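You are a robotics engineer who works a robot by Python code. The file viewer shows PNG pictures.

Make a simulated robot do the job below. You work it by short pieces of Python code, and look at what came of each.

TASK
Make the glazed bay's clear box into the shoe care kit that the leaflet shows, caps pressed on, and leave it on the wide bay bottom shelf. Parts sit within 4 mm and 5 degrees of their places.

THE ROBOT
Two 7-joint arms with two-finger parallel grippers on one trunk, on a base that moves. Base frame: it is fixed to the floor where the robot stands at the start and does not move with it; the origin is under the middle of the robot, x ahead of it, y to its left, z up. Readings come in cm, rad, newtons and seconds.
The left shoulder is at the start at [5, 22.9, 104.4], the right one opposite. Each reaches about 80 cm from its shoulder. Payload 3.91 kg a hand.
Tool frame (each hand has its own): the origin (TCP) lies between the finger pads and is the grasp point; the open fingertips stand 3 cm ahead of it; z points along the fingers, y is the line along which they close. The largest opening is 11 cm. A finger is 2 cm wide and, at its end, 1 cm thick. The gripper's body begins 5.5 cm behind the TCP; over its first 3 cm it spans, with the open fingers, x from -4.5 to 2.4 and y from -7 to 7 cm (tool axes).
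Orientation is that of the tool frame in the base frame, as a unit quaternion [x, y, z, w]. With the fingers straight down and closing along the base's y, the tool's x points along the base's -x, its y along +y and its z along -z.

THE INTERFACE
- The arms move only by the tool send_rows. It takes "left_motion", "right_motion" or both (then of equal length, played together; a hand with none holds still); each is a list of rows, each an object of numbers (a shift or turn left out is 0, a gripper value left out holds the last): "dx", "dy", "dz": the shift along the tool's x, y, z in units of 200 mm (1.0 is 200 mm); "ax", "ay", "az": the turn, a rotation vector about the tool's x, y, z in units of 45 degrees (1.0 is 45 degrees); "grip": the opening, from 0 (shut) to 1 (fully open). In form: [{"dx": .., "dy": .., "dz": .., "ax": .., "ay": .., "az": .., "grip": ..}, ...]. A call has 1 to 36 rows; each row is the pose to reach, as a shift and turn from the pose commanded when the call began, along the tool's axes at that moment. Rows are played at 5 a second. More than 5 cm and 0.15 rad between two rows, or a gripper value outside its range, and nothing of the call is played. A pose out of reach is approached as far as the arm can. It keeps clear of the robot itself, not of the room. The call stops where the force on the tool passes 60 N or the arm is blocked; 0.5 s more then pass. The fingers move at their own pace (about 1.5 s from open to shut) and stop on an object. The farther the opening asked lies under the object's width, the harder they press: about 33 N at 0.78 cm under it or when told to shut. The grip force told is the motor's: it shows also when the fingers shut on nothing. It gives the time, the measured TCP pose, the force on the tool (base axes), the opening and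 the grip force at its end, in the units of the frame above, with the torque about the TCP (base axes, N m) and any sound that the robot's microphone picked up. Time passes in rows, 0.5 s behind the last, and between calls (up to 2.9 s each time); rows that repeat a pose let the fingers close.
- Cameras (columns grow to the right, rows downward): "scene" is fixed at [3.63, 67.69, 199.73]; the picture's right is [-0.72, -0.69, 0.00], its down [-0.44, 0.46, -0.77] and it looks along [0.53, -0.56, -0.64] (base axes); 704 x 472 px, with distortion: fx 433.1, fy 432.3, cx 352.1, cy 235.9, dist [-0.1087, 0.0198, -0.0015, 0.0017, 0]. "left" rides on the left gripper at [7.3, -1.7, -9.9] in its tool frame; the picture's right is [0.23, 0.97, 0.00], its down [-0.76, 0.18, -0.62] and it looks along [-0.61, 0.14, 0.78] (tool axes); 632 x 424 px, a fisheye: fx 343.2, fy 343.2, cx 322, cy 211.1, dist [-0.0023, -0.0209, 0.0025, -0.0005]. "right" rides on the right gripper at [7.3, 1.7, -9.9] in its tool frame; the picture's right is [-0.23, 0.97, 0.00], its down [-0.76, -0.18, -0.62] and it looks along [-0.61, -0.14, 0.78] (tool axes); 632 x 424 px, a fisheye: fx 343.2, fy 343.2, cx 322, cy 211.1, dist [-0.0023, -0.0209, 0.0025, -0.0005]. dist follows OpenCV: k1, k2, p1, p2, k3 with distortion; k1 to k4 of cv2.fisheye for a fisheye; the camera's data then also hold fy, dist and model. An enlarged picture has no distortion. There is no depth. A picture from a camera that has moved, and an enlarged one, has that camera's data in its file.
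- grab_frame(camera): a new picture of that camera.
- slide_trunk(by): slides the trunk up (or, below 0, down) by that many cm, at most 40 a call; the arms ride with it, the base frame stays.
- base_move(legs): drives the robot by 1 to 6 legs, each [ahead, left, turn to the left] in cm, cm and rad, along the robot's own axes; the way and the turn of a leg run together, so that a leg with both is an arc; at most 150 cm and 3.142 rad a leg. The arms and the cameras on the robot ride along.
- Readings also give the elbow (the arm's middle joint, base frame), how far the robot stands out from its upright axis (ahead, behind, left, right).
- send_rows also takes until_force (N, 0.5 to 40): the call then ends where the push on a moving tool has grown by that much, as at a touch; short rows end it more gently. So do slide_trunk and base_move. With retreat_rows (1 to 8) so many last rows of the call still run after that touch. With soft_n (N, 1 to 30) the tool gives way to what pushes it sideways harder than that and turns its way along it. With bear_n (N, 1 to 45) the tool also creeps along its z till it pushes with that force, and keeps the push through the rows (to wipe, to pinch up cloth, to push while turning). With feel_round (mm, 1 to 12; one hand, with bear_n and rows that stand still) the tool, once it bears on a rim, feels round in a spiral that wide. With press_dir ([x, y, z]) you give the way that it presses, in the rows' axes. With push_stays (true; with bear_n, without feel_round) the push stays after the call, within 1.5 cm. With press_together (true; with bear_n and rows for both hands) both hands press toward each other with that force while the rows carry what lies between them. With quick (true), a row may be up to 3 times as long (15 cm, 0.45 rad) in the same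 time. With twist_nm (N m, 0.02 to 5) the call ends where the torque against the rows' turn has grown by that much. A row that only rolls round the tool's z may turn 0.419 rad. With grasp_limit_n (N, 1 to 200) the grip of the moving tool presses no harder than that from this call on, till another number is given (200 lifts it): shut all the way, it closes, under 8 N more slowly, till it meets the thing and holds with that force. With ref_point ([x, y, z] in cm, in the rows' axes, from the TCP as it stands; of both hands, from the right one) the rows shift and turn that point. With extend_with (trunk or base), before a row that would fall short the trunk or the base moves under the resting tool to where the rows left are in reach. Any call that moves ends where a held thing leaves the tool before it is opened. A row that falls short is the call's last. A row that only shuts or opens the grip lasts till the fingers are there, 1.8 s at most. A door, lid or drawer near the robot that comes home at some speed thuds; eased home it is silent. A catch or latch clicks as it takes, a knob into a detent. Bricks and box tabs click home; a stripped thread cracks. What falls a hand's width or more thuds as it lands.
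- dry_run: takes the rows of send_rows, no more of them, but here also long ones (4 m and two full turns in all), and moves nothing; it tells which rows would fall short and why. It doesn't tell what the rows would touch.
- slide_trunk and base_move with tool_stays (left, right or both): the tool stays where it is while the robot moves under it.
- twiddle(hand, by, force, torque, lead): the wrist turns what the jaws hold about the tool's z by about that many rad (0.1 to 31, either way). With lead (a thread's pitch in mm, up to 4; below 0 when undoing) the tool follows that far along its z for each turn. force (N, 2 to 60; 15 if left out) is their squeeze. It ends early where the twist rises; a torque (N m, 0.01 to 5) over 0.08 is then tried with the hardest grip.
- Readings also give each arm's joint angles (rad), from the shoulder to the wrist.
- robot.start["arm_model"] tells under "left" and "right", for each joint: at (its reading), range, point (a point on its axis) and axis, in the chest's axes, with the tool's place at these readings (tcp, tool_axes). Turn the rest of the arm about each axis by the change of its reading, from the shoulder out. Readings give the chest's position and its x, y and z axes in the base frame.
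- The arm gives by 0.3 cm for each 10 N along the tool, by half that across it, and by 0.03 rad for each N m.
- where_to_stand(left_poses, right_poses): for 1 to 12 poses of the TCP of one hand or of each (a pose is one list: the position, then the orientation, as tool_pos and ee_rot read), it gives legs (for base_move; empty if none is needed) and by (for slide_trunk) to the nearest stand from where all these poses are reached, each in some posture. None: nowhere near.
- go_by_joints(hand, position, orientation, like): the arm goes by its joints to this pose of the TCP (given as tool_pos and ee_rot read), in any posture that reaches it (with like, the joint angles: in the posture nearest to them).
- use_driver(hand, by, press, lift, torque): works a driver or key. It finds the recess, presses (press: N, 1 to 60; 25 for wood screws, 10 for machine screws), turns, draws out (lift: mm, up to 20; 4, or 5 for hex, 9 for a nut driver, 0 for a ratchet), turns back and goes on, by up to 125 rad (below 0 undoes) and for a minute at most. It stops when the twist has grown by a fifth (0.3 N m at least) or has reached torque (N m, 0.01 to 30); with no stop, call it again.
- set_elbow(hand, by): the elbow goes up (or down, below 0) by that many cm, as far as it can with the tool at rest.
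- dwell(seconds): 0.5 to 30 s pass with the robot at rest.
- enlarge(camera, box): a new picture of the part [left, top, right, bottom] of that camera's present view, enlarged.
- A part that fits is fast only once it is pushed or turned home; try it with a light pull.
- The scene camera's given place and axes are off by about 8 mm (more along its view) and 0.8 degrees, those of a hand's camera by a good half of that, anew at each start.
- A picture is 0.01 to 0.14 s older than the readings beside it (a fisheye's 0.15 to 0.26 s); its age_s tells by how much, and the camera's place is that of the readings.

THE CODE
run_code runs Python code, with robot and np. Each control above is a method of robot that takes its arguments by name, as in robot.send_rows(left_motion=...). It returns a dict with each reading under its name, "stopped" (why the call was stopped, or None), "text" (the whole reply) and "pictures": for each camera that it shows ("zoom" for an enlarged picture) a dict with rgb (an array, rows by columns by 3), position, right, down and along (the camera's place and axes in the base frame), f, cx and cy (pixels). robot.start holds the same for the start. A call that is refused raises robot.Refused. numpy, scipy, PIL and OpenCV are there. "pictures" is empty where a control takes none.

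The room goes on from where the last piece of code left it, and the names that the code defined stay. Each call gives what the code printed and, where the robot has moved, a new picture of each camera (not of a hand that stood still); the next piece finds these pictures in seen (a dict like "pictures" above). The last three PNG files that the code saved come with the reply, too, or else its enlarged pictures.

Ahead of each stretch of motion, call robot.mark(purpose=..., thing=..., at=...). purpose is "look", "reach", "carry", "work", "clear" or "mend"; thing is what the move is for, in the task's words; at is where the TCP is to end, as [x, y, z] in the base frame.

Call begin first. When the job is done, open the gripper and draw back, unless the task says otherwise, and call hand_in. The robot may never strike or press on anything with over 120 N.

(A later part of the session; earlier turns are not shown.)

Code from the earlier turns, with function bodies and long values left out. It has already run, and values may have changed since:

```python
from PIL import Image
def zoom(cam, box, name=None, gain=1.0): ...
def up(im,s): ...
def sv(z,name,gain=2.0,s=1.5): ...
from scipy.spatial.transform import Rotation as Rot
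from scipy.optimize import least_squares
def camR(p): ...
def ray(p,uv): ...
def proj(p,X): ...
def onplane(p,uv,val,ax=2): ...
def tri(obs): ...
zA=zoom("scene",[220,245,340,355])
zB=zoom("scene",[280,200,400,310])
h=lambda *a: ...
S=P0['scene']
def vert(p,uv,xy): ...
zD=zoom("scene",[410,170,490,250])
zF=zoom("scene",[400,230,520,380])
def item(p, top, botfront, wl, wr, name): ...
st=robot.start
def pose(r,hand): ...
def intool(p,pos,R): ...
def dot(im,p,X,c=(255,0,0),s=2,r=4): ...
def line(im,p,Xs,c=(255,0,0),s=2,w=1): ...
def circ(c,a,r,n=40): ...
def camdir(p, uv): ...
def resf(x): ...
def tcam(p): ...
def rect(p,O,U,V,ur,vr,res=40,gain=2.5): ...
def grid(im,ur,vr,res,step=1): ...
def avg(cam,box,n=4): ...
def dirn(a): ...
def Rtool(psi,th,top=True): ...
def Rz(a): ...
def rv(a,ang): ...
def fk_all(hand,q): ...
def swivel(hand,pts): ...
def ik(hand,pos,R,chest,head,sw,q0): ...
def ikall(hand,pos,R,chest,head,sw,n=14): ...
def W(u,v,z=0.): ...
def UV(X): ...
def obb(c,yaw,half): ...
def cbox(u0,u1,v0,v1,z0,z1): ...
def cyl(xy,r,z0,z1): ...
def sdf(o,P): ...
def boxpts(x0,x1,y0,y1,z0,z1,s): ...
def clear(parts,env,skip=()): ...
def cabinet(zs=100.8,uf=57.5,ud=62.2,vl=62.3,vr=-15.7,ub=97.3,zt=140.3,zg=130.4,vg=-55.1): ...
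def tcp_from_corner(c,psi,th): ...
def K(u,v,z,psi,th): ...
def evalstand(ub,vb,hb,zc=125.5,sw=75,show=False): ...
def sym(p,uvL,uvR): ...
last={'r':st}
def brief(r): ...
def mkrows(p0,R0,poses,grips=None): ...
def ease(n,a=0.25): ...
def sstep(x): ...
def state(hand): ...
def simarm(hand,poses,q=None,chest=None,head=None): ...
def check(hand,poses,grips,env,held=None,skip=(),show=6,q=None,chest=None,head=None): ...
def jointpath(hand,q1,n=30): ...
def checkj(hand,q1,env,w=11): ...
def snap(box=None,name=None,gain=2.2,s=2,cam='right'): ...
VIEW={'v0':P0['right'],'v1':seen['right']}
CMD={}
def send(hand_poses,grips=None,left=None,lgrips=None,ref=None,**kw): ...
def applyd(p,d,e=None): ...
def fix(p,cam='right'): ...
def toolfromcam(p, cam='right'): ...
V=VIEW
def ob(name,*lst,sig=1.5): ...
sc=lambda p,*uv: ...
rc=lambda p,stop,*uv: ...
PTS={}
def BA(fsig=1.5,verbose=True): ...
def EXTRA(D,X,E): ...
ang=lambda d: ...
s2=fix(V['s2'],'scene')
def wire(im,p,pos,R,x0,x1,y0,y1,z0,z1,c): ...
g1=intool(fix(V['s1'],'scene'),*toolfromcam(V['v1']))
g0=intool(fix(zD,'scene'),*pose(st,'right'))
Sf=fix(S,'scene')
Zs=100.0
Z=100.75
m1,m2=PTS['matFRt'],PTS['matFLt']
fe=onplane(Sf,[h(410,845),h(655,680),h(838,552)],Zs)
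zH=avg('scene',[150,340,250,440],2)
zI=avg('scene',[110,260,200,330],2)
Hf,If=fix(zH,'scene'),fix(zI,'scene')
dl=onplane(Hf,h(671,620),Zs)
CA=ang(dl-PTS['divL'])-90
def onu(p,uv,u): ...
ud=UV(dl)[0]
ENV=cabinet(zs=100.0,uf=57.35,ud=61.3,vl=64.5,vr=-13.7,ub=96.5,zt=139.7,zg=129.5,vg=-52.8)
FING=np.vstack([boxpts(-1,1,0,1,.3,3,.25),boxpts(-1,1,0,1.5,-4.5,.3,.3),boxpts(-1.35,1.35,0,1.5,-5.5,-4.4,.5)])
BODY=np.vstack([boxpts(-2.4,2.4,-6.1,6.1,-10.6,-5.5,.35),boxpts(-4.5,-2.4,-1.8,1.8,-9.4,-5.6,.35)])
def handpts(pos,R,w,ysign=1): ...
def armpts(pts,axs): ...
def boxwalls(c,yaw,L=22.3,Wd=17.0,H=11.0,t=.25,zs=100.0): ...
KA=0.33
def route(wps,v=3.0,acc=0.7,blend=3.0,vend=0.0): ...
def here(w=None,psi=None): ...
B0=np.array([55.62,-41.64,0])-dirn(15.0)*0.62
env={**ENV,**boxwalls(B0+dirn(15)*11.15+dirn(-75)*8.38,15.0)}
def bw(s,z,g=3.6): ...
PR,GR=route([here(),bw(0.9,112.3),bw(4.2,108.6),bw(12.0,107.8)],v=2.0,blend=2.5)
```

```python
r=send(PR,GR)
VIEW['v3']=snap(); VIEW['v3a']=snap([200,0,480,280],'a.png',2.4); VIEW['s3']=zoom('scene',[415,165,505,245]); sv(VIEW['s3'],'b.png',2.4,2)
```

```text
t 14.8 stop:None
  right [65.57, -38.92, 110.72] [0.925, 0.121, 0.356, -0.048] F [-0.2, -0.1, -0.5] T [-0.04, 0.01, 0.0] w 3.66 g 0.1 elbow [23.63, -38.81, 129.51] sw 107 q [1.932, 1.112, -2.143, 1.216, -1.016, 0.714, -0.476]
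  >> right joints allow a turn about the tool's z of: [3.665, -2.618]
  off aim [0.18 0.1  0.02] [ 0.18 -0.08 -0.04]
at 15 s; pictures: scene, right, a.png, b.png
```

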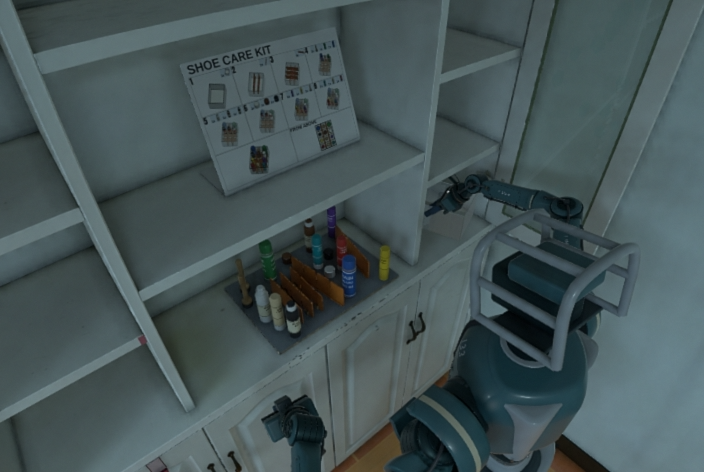

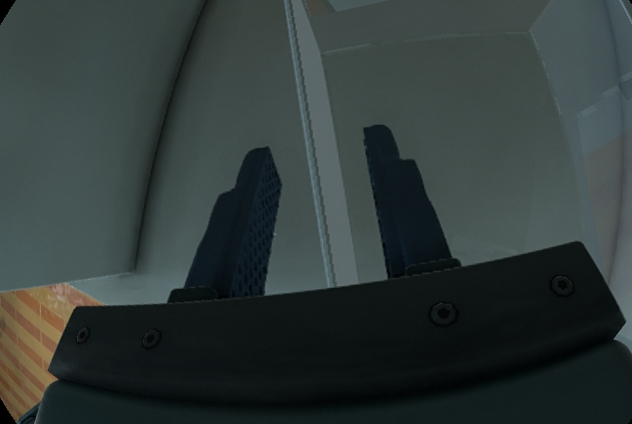

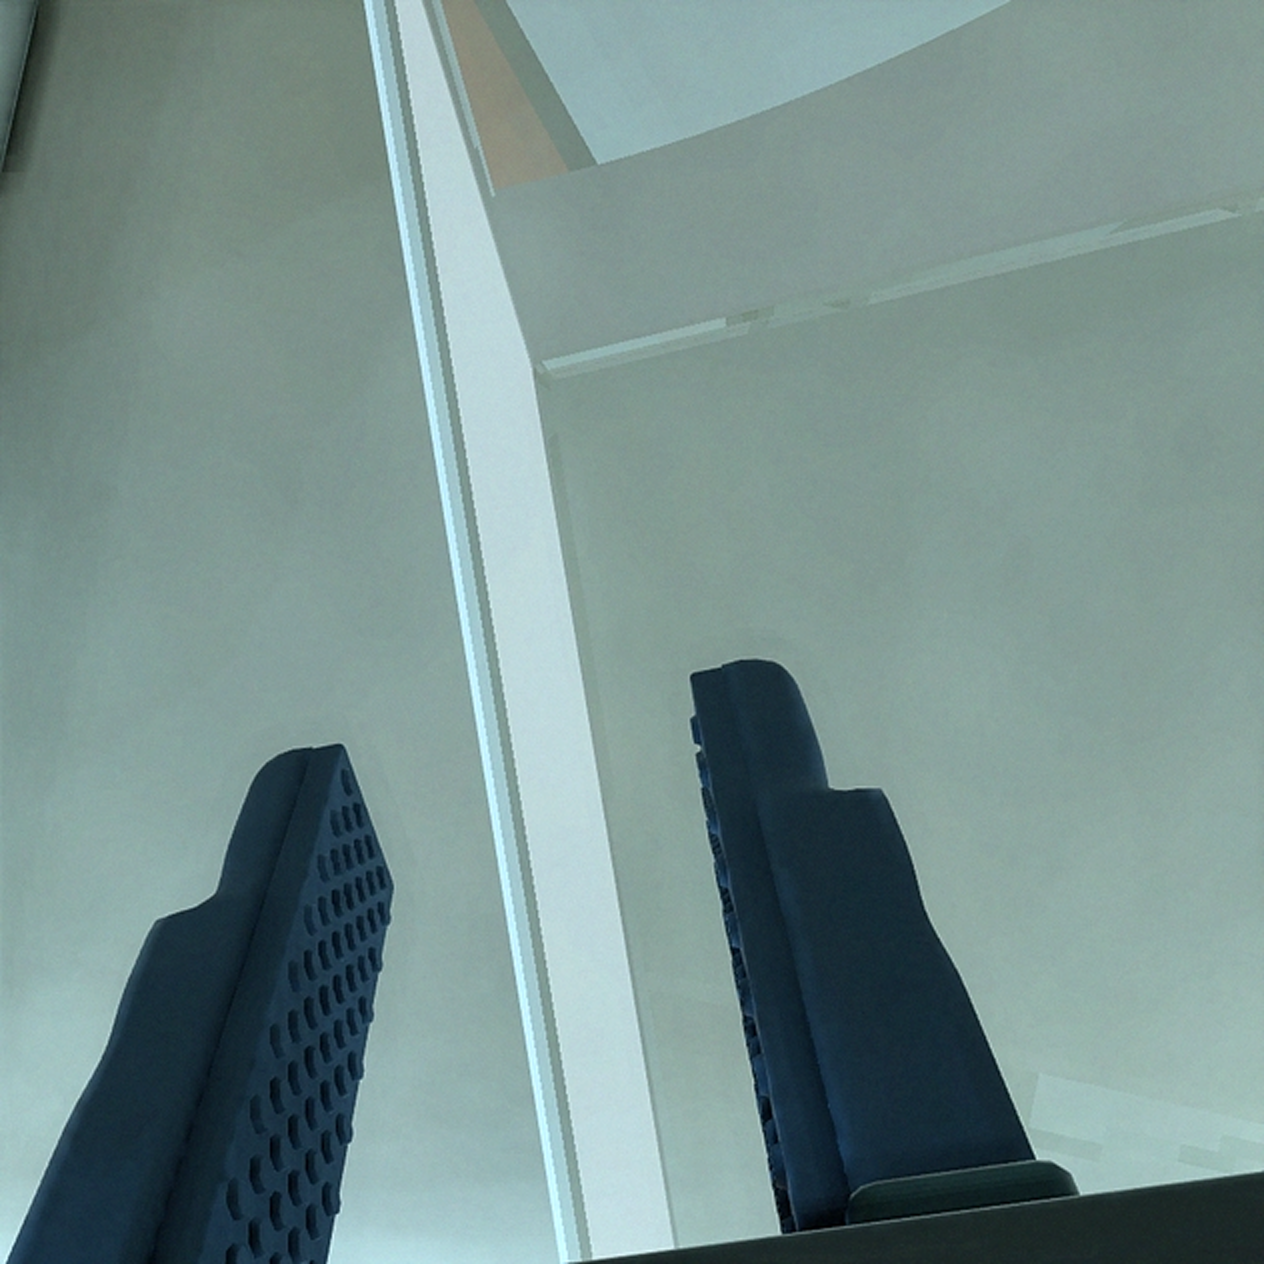

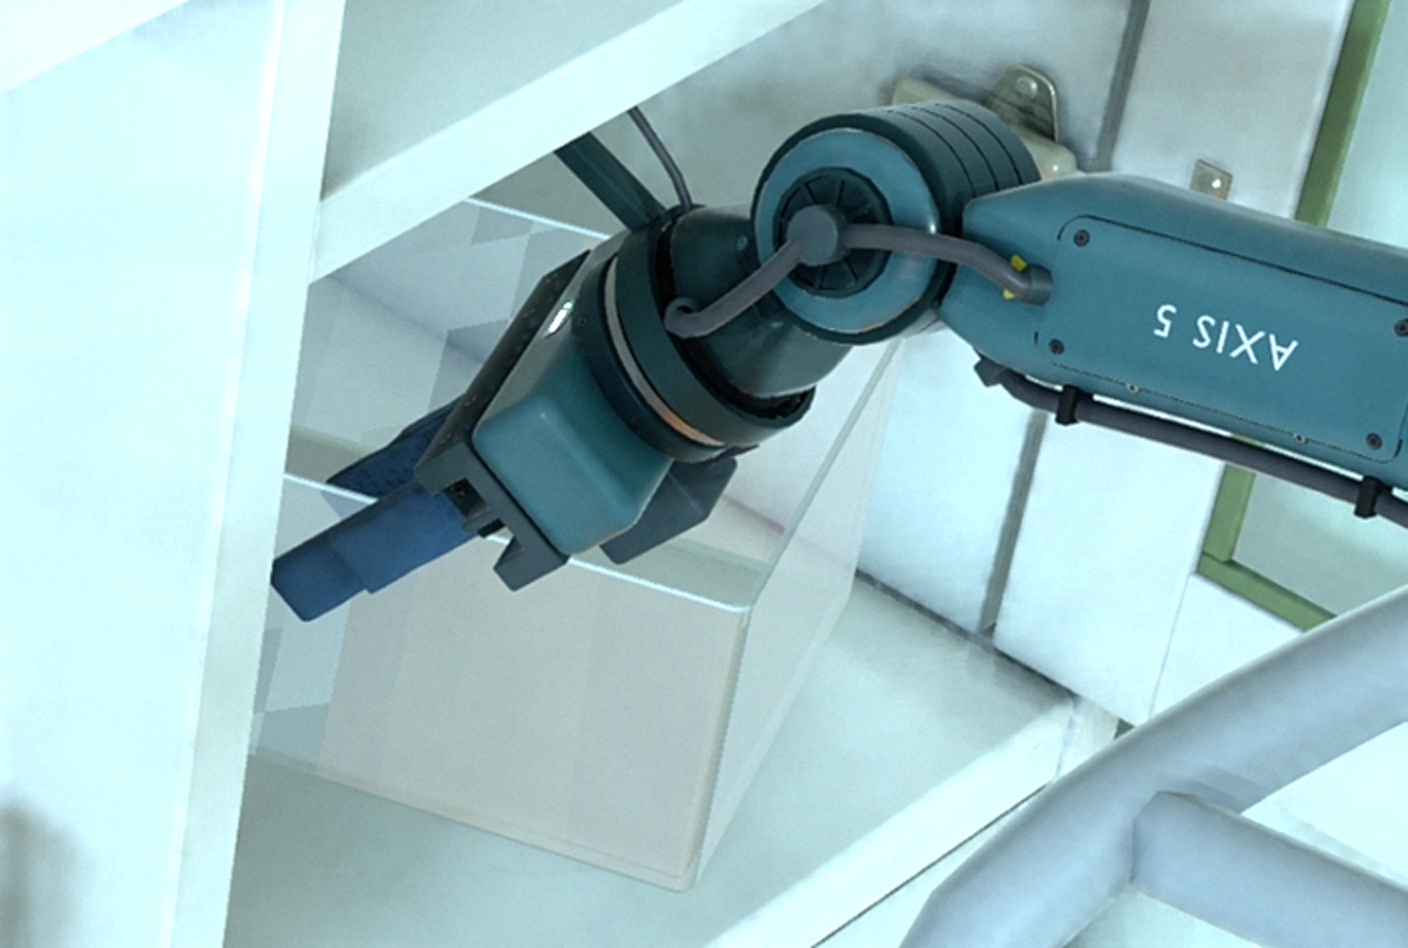

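```python
a=fix(V['v3a']); Lw2=onplane(a,[h(377,5),h(570,1258)],111.0); print(Lw2,ang(Lw2[0]-Lw2[1]), (Lw2-state('right')[0])@dirn(105))
def hold(n=1): return [CMD.get('right',state('right')[:2])]*n
r=send(hold(1),[0.0])
if r['right_grip_force']<20: r=send(hold(2),[0.0]*2)
p,R=CMD['right']; pm,Rm=state('right')[:2]
bc=B0+dirn(15)*11.15+dirn(-75)*8.38
HELD=((boxpts(-11.15,11.15,-8.5,8.5,0,11,1.0)@Rz(15).T+bc+[0,0,100])-pm)@Rm
c0=here(0)
def wp(u,v,z,psi,th,g,*bl): return [*W(u,v,z),psi+CA,th,g,*bl]
print(UV(c0[:3]))
wps=[c0,[c0[0]-.5,c0[1]+.4,c0[2]+1.6,c0[3],42,0,1.5],wp(60,-29,109.4,10,42,0,6),wp(47.5,-26,110.3,0,42,0,7),wp(47,5,110.5,0,42,0,10),wp(43.3,26.5,110.5,0,42,0)]
PR,GR=route(wps,v=3.4,acc=.6)
front={'items':cbox(61.5,92,-6,39,100,116)}
sim=check('right',PR,GR,{**ENV,**front},held=HELD,show=9)
for s in sim[::4]: print(s[0].round(2),UV(s[1][3]).round(1))
print(robot.dry_run(right_motion=mkrows(p,R,PR,GR))['text'])
```

```text
[[ 74.469 -36.516 111.   ]
 [ 62.694 -39.624 111.   ]] 14.789619646451326 [0.019 0.064]
t 15.6 stop:None
  right [65.5, -39.02, 110.83] [0.925, 0.122, 0.356, -0.048] F [-0.2, 0.8, 0.5] T [-0.03, -0.03, 0.01] w 0.26 g 33.0 elbow [23.63, -38.81, 129.51] sw 107 q [1.932, 1.11, -2.143, 1.213, -1.014, 0.714, -0.48]
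  >> right joints allow a turn about the tool's z of: [3.665, -2.618]
  off aim [0.11 0.   0.13] [ 0.14 -0.08  0.07]
[ 70.274 -31.561 107.8  ]
right n 33 err 2.75 sw [106, 94, 76, 110, 124, 125] 125 jm [0.55 0.16 0.23 0.   0.71 0.53 0.83] qend [ 2.11 -0.24 -1.79  1.86 -1.8   1.47  2.15]
   [(0.11, 'held', 'shelf', 0), (1.21, 'held', 'gside', 0), (1.22, 'held', 'door', 3), (1.46, 'cam', 'gshelf', 5), (1.49, 'held', 'hinge', 3), (2.37, 'wrist', 'gshelf', 1), (2.49, 'fore', 'gshelf', 1), (2.89, 'flange', 'gshelf', 1), (3.68, 'held', 'mat', 18)]
[ 1.94  1.12 -2.14  1.22 -1.02  0.72 -0.48] [ 27.4 -36.1 129.5]
[ 2.14  1.26 -2.26  1.51 -1.29  0.71 -0.15] [ 22.9 -38.1 129.9]
[ 2.4   1.65 -2.3   2.06 -1.85  1.    0.41] [ 13.3 -40.2 123.4]
[ 2.41  1.81 -2.23  2.39 -2.01  1.23  0.67] [ 10.  -39.8 119.9]
[ 2.39  1.36 -2.31  2.51 -2.14  1.22  1.32] [ 19.4 -39.1 130. ]
[ 2.23  0.66 -2.09  2.5  -2.07  1.3   1.94] [ 33.5 -26.6 139.9]
[ 2.15  0.15 -1.9   2.25 -1.91  1.41  2.16] [ 38.8 -11.7 141.4]
[ 2.12 -0.15 -1.81  1.97 -1.82  1.46  2.17] [ 38.6  -2.4 140.5]
[ 2.11 -0.24 -1.79  1.86 -1.8   1.47  2.15] [ 38.    0.5 139.9]
right hand would fall short: row 16, 17, 18, 19, 20, 21, 22, 23, 24, 25, 26, 27, 28, 29 (row 16: joint 4 at its end (1 is at the shoulder); short by 1.7 cm and 0.0 rad; another posture of the arm reaches the last pose; with extend_with the robot looks for a place from which the rows are in reach)
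at 16 s; pictures: scene, right
```

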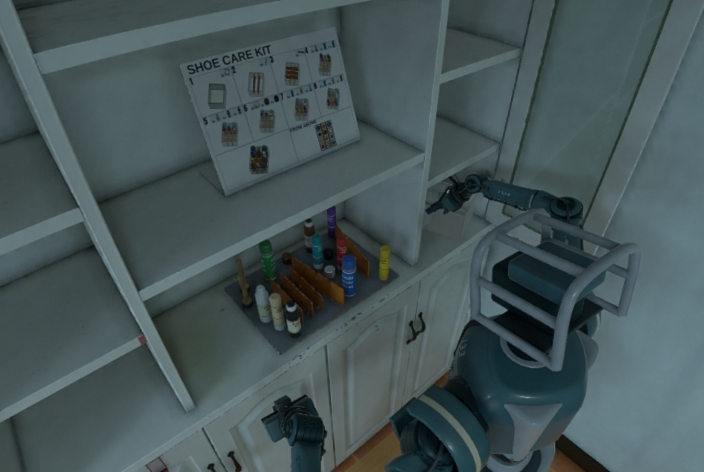

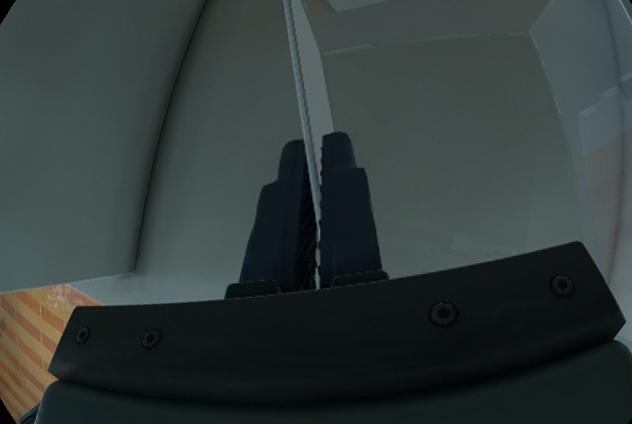

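```python
wps=[c0,[c0[0]-.5,c0[1]+.4,c0[2]+1.6,c0[3],42,0,1.5],wp(59,-29,109.4,10,42,0,5),wp(47.5,-26,115,0,40,0,6),wp(47.5,-8,121,-6,40,0,10),wp(46.5,10,117,-4,40,0,10),wp(43.3,26.5,111,0,42,0)]
wps=[c0,[c0[0]-.5,c0[1]+.4,c0[2]+1.6,c0[3],42,0,1.5],wp(59,-29,109.4,10,42,0,5),wp(47.5,-26,115,0,42,0,6),wp(47.8,-8,120,-4,42,0,10),wp(46.5,10,117,-4,42,0,10),wp(43.3,26.5,111,0,42,0)]
PR,GR=route(wps,v=3.4,acc=.6)
sim=check('right',PR,GR,{**ENV,**front},held=HELD,show=12)
for s in sim[::4]: print(s[0].round(2),UV(s[1][3]).round(1),UV(s[1][5]).round(1))
print(robot.dry_run(right_motion=mkrows(p,R,PR,GR))['text'])
```

```text
right n 33 err 0.00 sw [106, 93, 73, 110, 131, 133] 133 jm [0.44 0.14 0.24 0.04 1.   0.62 0.84] qend [ 2.23 -0.26 -1.84  1.86 -1.71  1.36  2.16]
   [(0.12, 'held', 'shelf', 0), (1.18, 'held', 'door', 3), (1.21, 'held', 'gside', 0), (1.46, 'cam', 'gshelf', 5), (1.49, 'held', 'hinge', 3), (2.39, 'wrist', 'gshelf', 1), (2.5, 'fore', 'gshelf', 1), (2.89, 'flange', 'gshelf', 1), (3.44, 'held', 'divR', 15), (3.82, 'held', 'items', 18), (6.99, 'fore', 'door', 14), (9.56, 'held', 'handles', 5)]
[ 1.94  1.12 -2.15  1.22 -1.02  0.72 -0.48] [ 27.4 -36.1 129.5] [ 57.1 -36.5 125.1]
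[ 2.15  1.27 -2.26  1.52 -1.3   0.72 -0.15] [ 22.6 -38.2 129.8] [ 52.2 -34.4 126.4]
[ 2.43  1.67 -2.26  2.07 -1.81  1.07  0.39] [ 13.  -40.2 123.2] [ 40.5 -29.3 128.7]
[ 2.51  1.75 -2.12  2.36 -1.86  1.36  0.67] [ 11.6 -40.1 121.4] [ 34.1 -23.5 132.5]
[ 2.52  1.28 -2.1   2.47 -1.8   1.37  1.25] [ 19.9 -38.3 133. ] [ 33.7 -11.8 135.5]
[ 2.43  0.67 -1.96  2.4  -1.72  1.34  1.8 ] [ 29.9 -26.7 143.9] [ 33.2   2.  135.5]
[ 2.33  0.16 -1.87  2.19 -1.7   1.36  2.09] [ 35.4 -11.8 145.8] [ 31.7  14.8 132.4]
[ 2.25 -0.16 -1.84  1.96 -1.71  1.36  2.16] [ 36.2  -1.9 143.7] [ 29.9  23.6 129.1]
[ 2.23 -0.26 -1.84  1.86 -1.71  1.36  2.16] [ 35.9   1.1 142.6] [ 29.3  26.5 128. ]
every row is in reach
at 16 s; pictures: scene
```

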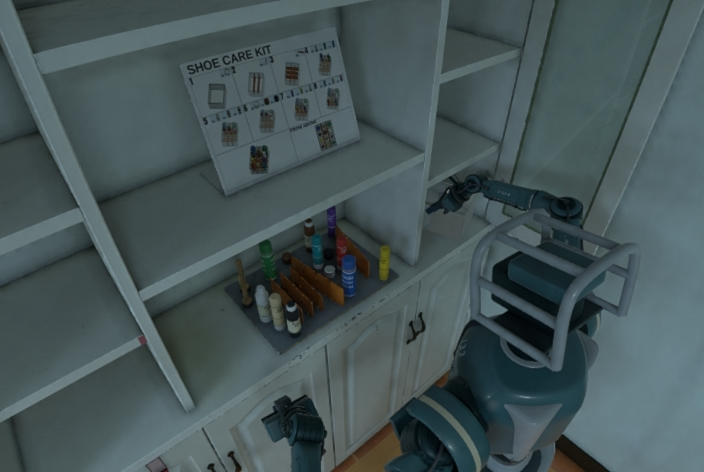

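```python
robot.mark(purpose="carry",thing="clear box",at=[float(x) for x in W(67.3,57.2,110.7)])
r=send(PR,GR); print(r['stands out'],r['robot x, y, heading'],r['chest position'])
```

```text
t 22.5 stop:None
  right [44.81, 22.22, 113.98] [0.932, -0.049, 0.359, 0.02] F [0.0, -0.4, -2.1] T [0.23, -0.01, -0.01] w 0.25 g 32.9 elbow [38.57, -3.78, 139.11] sw 123 q [2.068, -0.237, -1.763, 1.85, -1.824, 1.518, 2.128]
  >> right joints allow a turn about the tool's z of: [0.873, -5.061]
  off aim [0.25 0.23 0.08] [-0.13 -0.13 -0.1 ]
[39.9, 29.5, 59.8, 29.5] [8.28, 12.78, -0.088] [8.66, 12.59, 125.42]
at 23 s; pictures: scene, right
```

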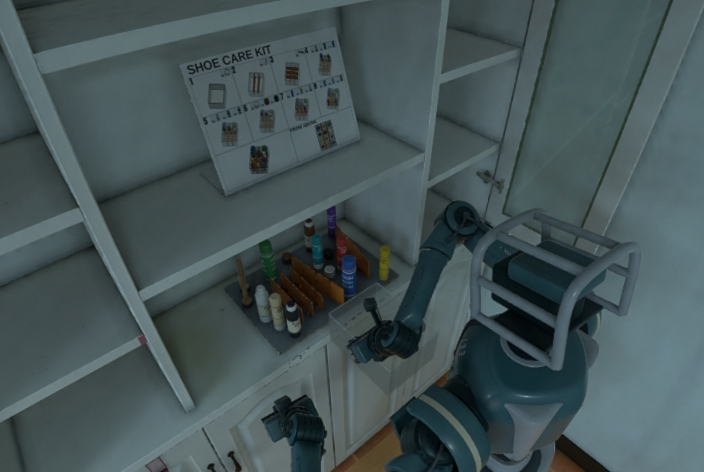

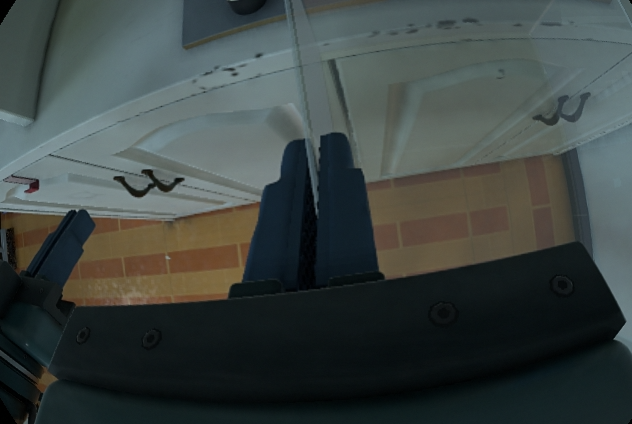

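```python
VIEW['v4']=seen['right']; VIEW['v4a']=snap([150,0,290,110],'b.png',2.4); VIEW['v4b']=snap([0,40,110,150],'c.png',2.4)
VIEW['s4']=avg('scene',[315,270,455,405],3); sv(VIEW['s4'],'a.png',2.4,2); VIEW['s4st']=dict(last['r'])
```

```text
at 23 s; pictures: b.png, c.png, a.png
```

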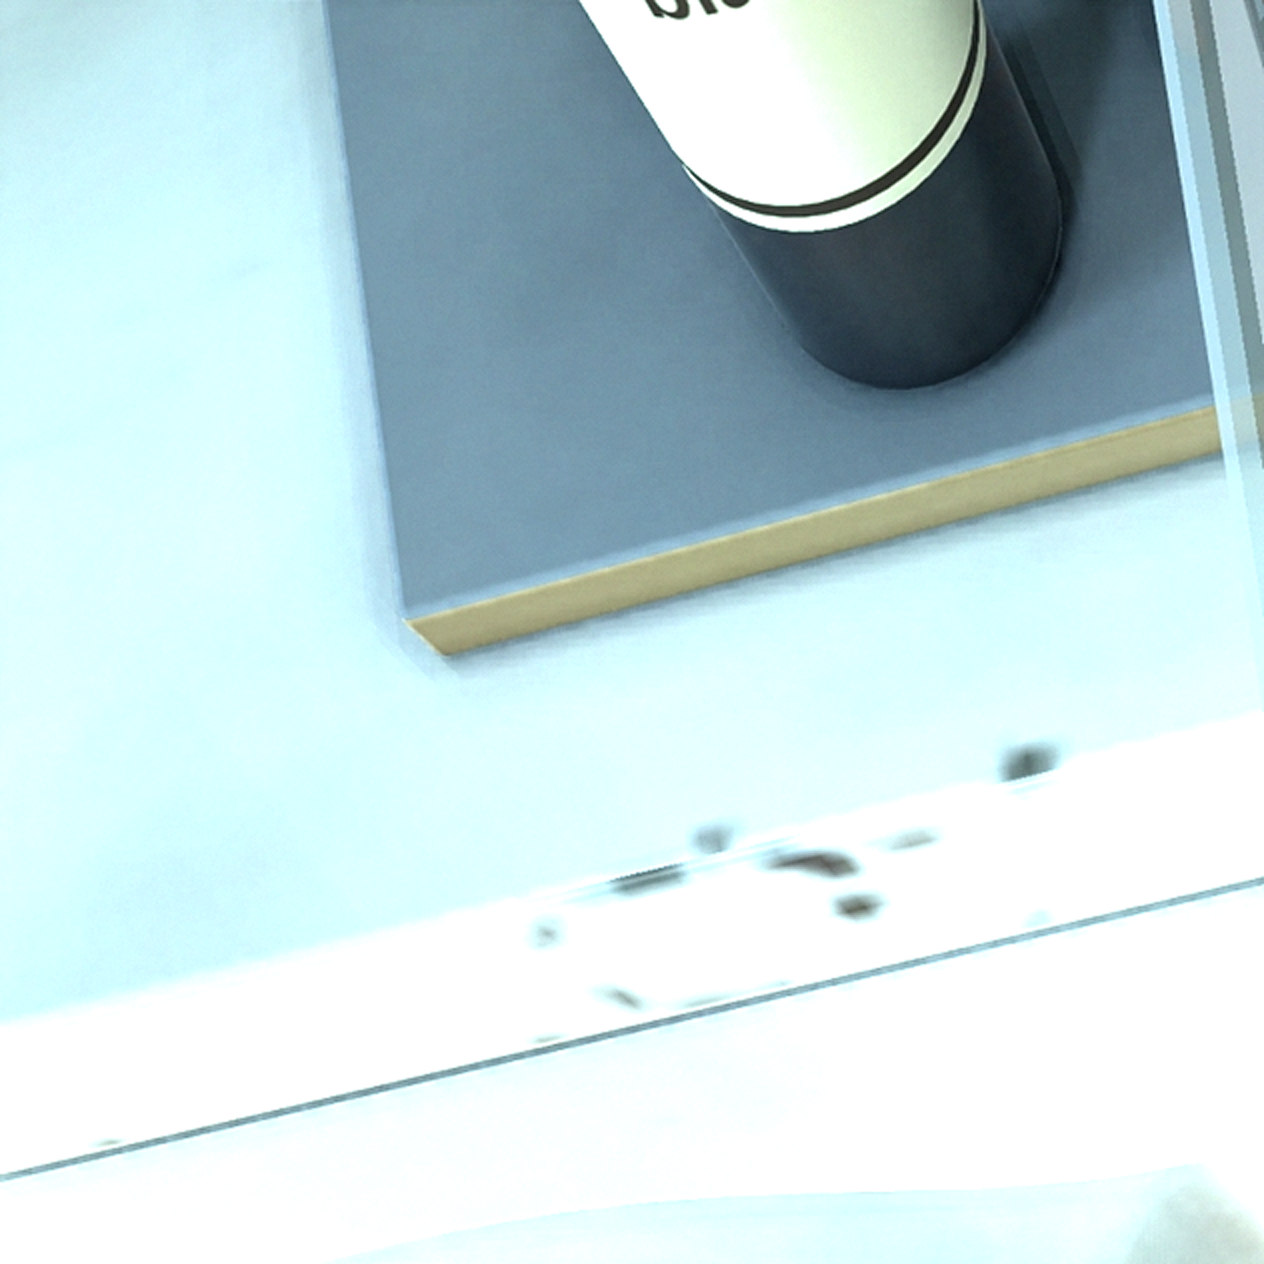

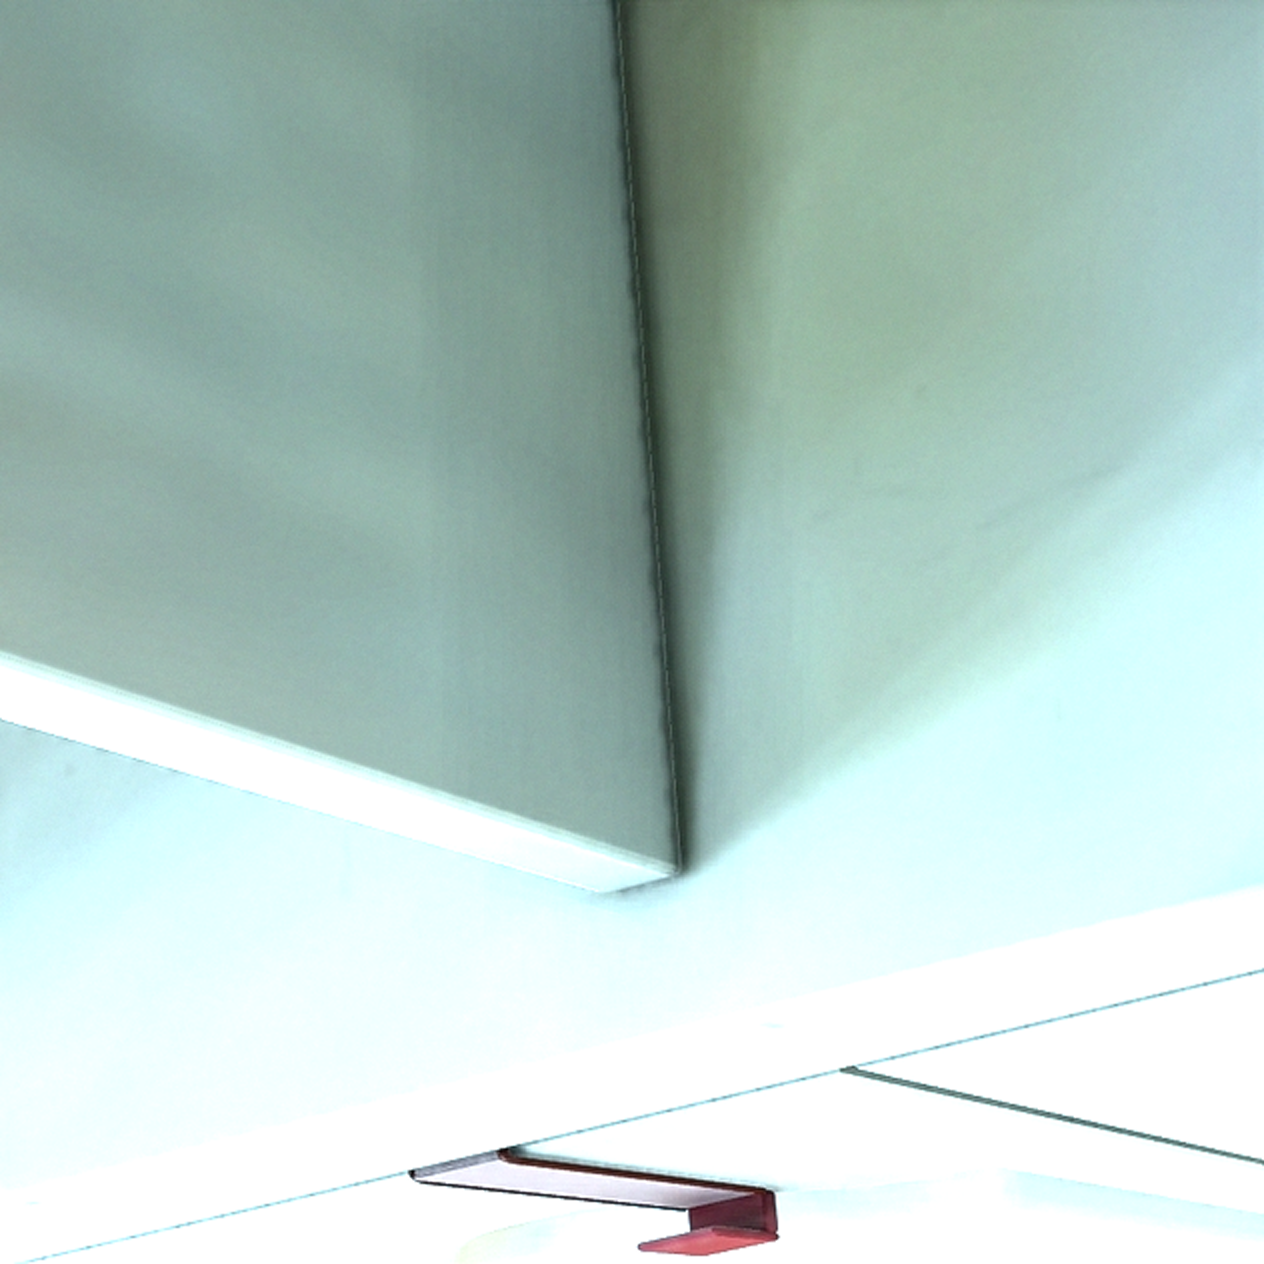

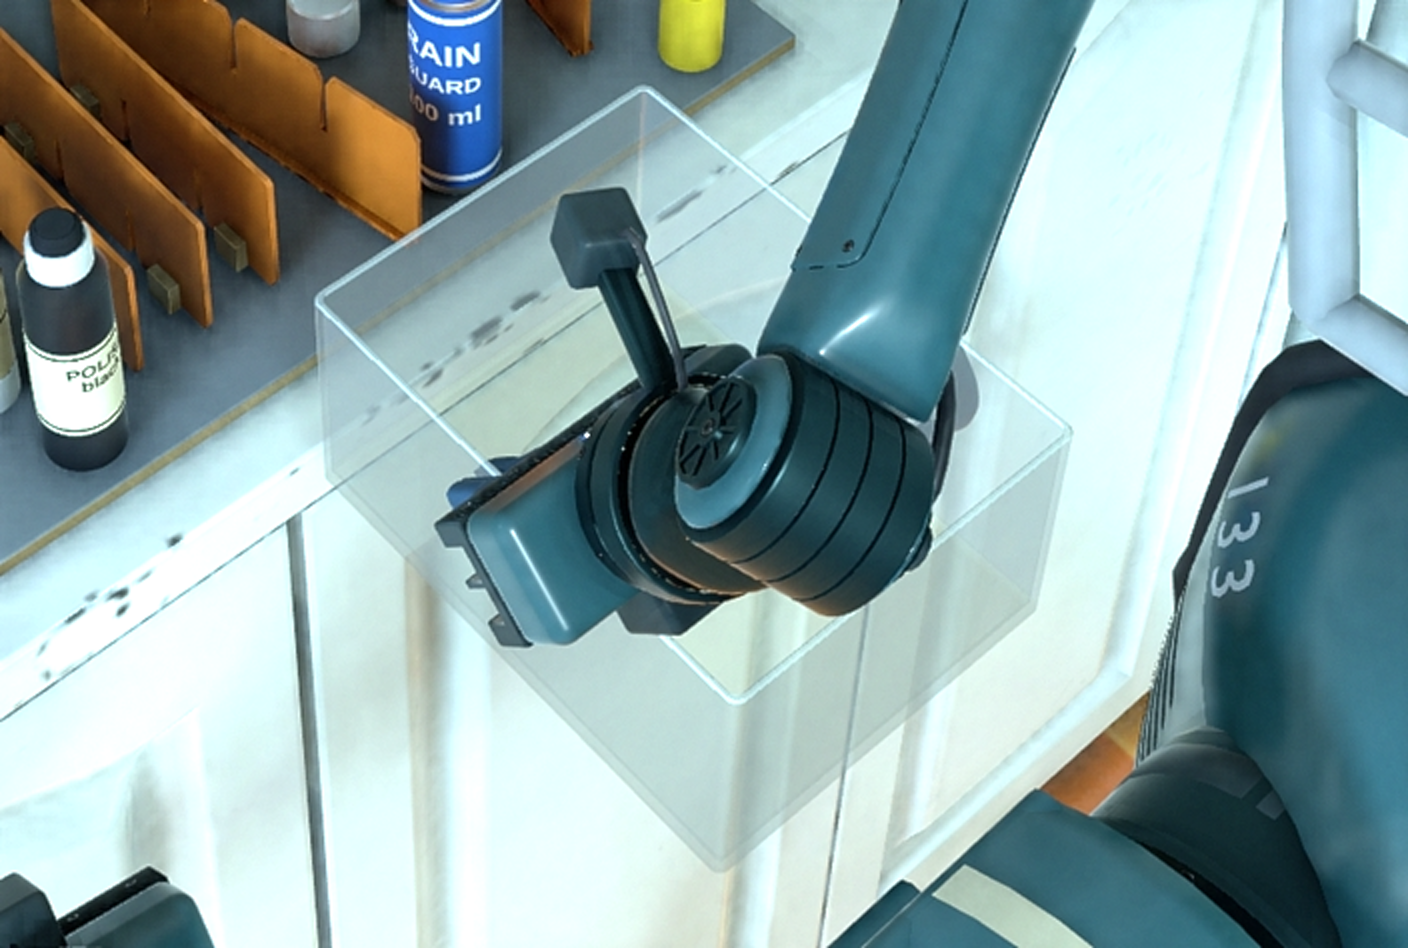

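```python
ob('matFLt',rc(V['v4a'],4,405,620),sig=1)
ob('matFLb',rc(V['v4a'],4,445,657),sc(zA,709,937),sig=1.5)
ob('ldR',sc(zH,671,620),rc(V['v4b'],4,682,873),sig=2); ob('ldL',sc(zH,591,671),rc(V['v4b'],4,600,892),sig=2)
ob('chipA',sc(V['s4'],120,611),rc(V['v4a'],4,857,906)); ob('chipB',sc(V['s4'],175,541),rc(V['v4a'],4,1029,765))
def EXTRA(D,X,E): return [(X['matFRt'][2]-X['matFLt'][2])/.02,(X['rimFL'][2]-X['rimFR'][2])/.05,(X['divL'][2]-X['divR'][2])/.05,(X['divL'][2]-X['matFRb'][2])/.08,(X['ldR'][2]-X['divL'][2])/.04,(X['matFLb'][2]-X['matFRb'][2])/.04]
BA()
s4=fix(V['s4'],'scene'); pt,Rt=state('right')[:2]
def fb(x):
    R=Rot.from_rotvec(x[3:6]).as_matrix()@Rz(CA); L,Wd=x[6:8]
    C=np.array([[L/2,Wd/2,11],[L/2,-Wd/2,11],[-L/2,-Wd/2,11],[-L/2,Wd/2,11],[-L/2,Wd/2,0],[-L/2,-Wd/2,0],[L/2,Wd/2,0]])@R.T+x[:3]
    uv=np.array([h(315,298),h(645,84),h(1074,432),h(736,707),h(722,876),h(1035,611),h(324,479)])
    return np.r_[(proj(s4,C)-uv).ravel(),(x[2]-103.3)*10]
s=least_squares(fb,[45,14,103,0,0,0,22.3,17]); print(s.x[:3],np.degrees(s.x[3:6]),s.x[6:],s.fun.round(1), 'rel',UV(s.x[:3]-pt))
```

```text
scene [ 0.64 -0.07 -0.24] [-0.07 -0.23 -1.41] +- [0.16 0.12 0.11] [0.28 0.36 0.31]
right [-0.15  0.09  0.91] [0.13 0.03 0.92] +- [0.1  0.09 0.08] [0.02 0.04 0.06]
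left [-0. -0. -0.] [-0.  0. -0.] +- [0.34 0.34 0.34] [0.4 0.4 0.4]
right cam in tool [ 6.689  1.69  -9.202] g [0.069 0.985 2.944]
rms 0.41957178808123646 [ 0.   0.2  0.1 -0.2 -1.7  0.8  0.3  0.4 -1.2  0.2 -0.  -0.  -0.6 -1.2 -0.1  1.8] [ 0.3  1.2  0.7 -0.4  0.5  0.4  0.8 -0.4 -0.3 -0.7] [-0.1  0.3  0.2 -0.1  0.1 -0.1]
stop 0 [ 0.01 -0.07  0.07] [0.1  0.05 0.02]
stop 1 [-0.13  0.06 -0.03] [-0.07 -0.15 -0.01]
stop 2 [ 0.04  0.04 -0.02] [-0.02  0.02  0.01]
stop 4 [-0.01 -0.01  0.  ] [ 0.02 -0.    0.  ]
chipA [60.58 28.82 98.09] [57.26 34.96 98.09]
chipB [60.46 25.79 99.83] [57.46 31.93 99.83]
divL [ 59.51 -19.98  99.97] [ 61.26 -13.69  99.97]
divR [ 59.26 -22.52  99.96] [ 61.28 -16.24  99.96]
doorc [ 54.4  -58.49 100.58] [ 60.19 -52.52 100.58]
dst [ 51.01 -57.52 119.79] [ 56.72 -51.9  119.79]
green [ 48.3  -57.4  107.08] [ 54.01 -52.06 107.08]
hse [ 60.91 -58.55 117.53] [ 66.66 -51.9  117.53]
hsm [ 57.56 -57.56 117.55] [ 63.23 -51.27 117.55]
ldL [ 67.82  60.18 100.13] [ 61.19  66.9  100.13]
ldR [67.62 57.86 99.97] [61.24 64.58 99.97]
matFLb [64.34 32.65 99.97] [60.6  39.16 99.97]
matFLt [ 64.34  32.67 100.74] [ 60.59  39.18 100.74]
matFRb [ 59.59 -12.98  99.97] [60.62 -6.72 99.97]
matFRt [ 59.57 -12.9  100.74] [ 60.59  -6.64 100.74]
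rimFL [ 55.15 -41.72 110.97] [ 59.19 -35.77 110.97]
rimFR [ 59.48 -58.03 110.95] [ 65.19 -51.53 110.95]
[ 44.286  13.94  103.306] [ 0.074 -0.051 -0.016] [22.505 16.856] [-0.1  0.6 -0.4  0.5 -0.1  0.3  0.7 -0.7 -1.1  1.   0.6 -0.7  0.5 -0.9  0.1] rel [  0.339  -8.29  -10.674]
at 23 s; pictures: none, as the robot has not moved
```

```python
x,y,hh=last['r']['robot x, y, heading']; d=W(12,43)-[x,y,0]; turn=np.radians(CA)-hh
dl_=Rz(np.degrees(hh+turn/2)).T@d; print(dl_,turn)
robot.mark(purpose="carry",thing="clear box",at=[float(x) for x in W(66.2,56.85,110.7)])
r=brief(robot.base_move(legs=[[float(dl_[0]),float(dl_[1]),float(turn)]])); CMD.pop('right',None)
print(r['robot x, y, heading'],UV(r['chest position']),r['chest axes'],UV(r['right_tool_pos']),here())
```

```text
[ 5.331 29.386  0.   ] -0.016140319791216884
t 25.7 stop:None
  right [53.16, 49.66, 114.05] [0.931, -0.059, 0.358, 0.024] F [-0.1, -1.2, -1.7] T [0.21, -0.04, -0.01] w 0.25 g 33.6 elbow [46.04, 24.1, 139.26] sw 122 q [2.068, -0.236, -1.763, 1.85, -1.824, 1.518, 2.128]
[16.6, 40.93, -0.109] [ 12.219  42.4   125.41 ] [[0.9943, -0.1065, -0.0002], [0.1065, 0.9943, 0.0005], [0.0001, -0.0005, 1.0]] [ 47.71   54.917 114.05 ] [np.float64(54.41687950333439), np.float64(49.49170667739759), np.float64(111.1531169730786), np.float64(-7.306194221448097), np.float64(42.075723311096304), 0.25]
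at 26 s; pictures: scene, right, left
```

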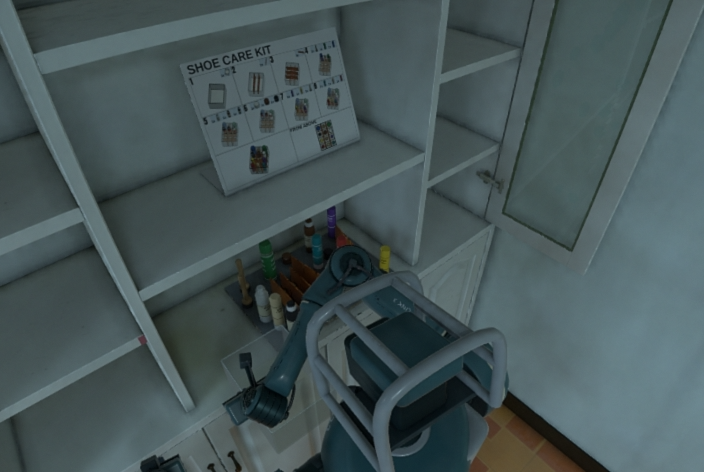

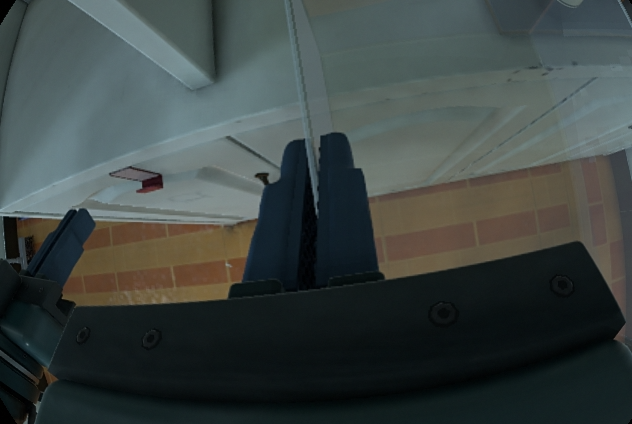

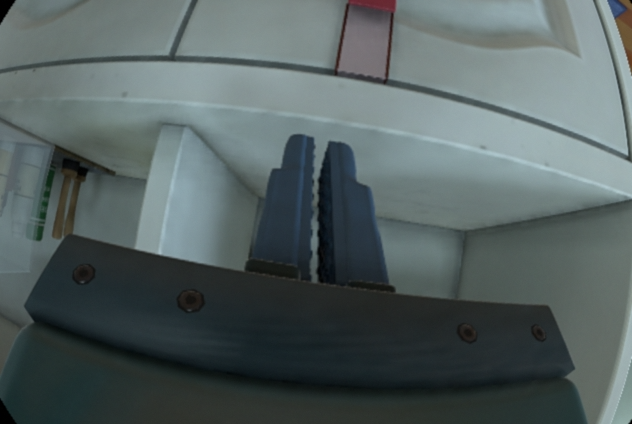

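```python
VIEW['v5']=seen['right']; VIEW['l5']=seen['left']
VIEW['v5a']=snap([150,30,260,140]); VIEW['v5b']=snap([480,0,600,110])
for k,nm in(('v5a','a.png'),('v5b','b.png')):
    im=up(np.clip(V[k]['rgb']*2.2,0,255).astype(np.uint8),2); dot(im,fix(V[k]),[PTS[n] for n in('ldR','ldL','matFLt','matFLb','chipA','chipB')],r=3); Image.fromarray(im).save(nm)
```

```text
at 26 s; pictures: a.png, b.png
```

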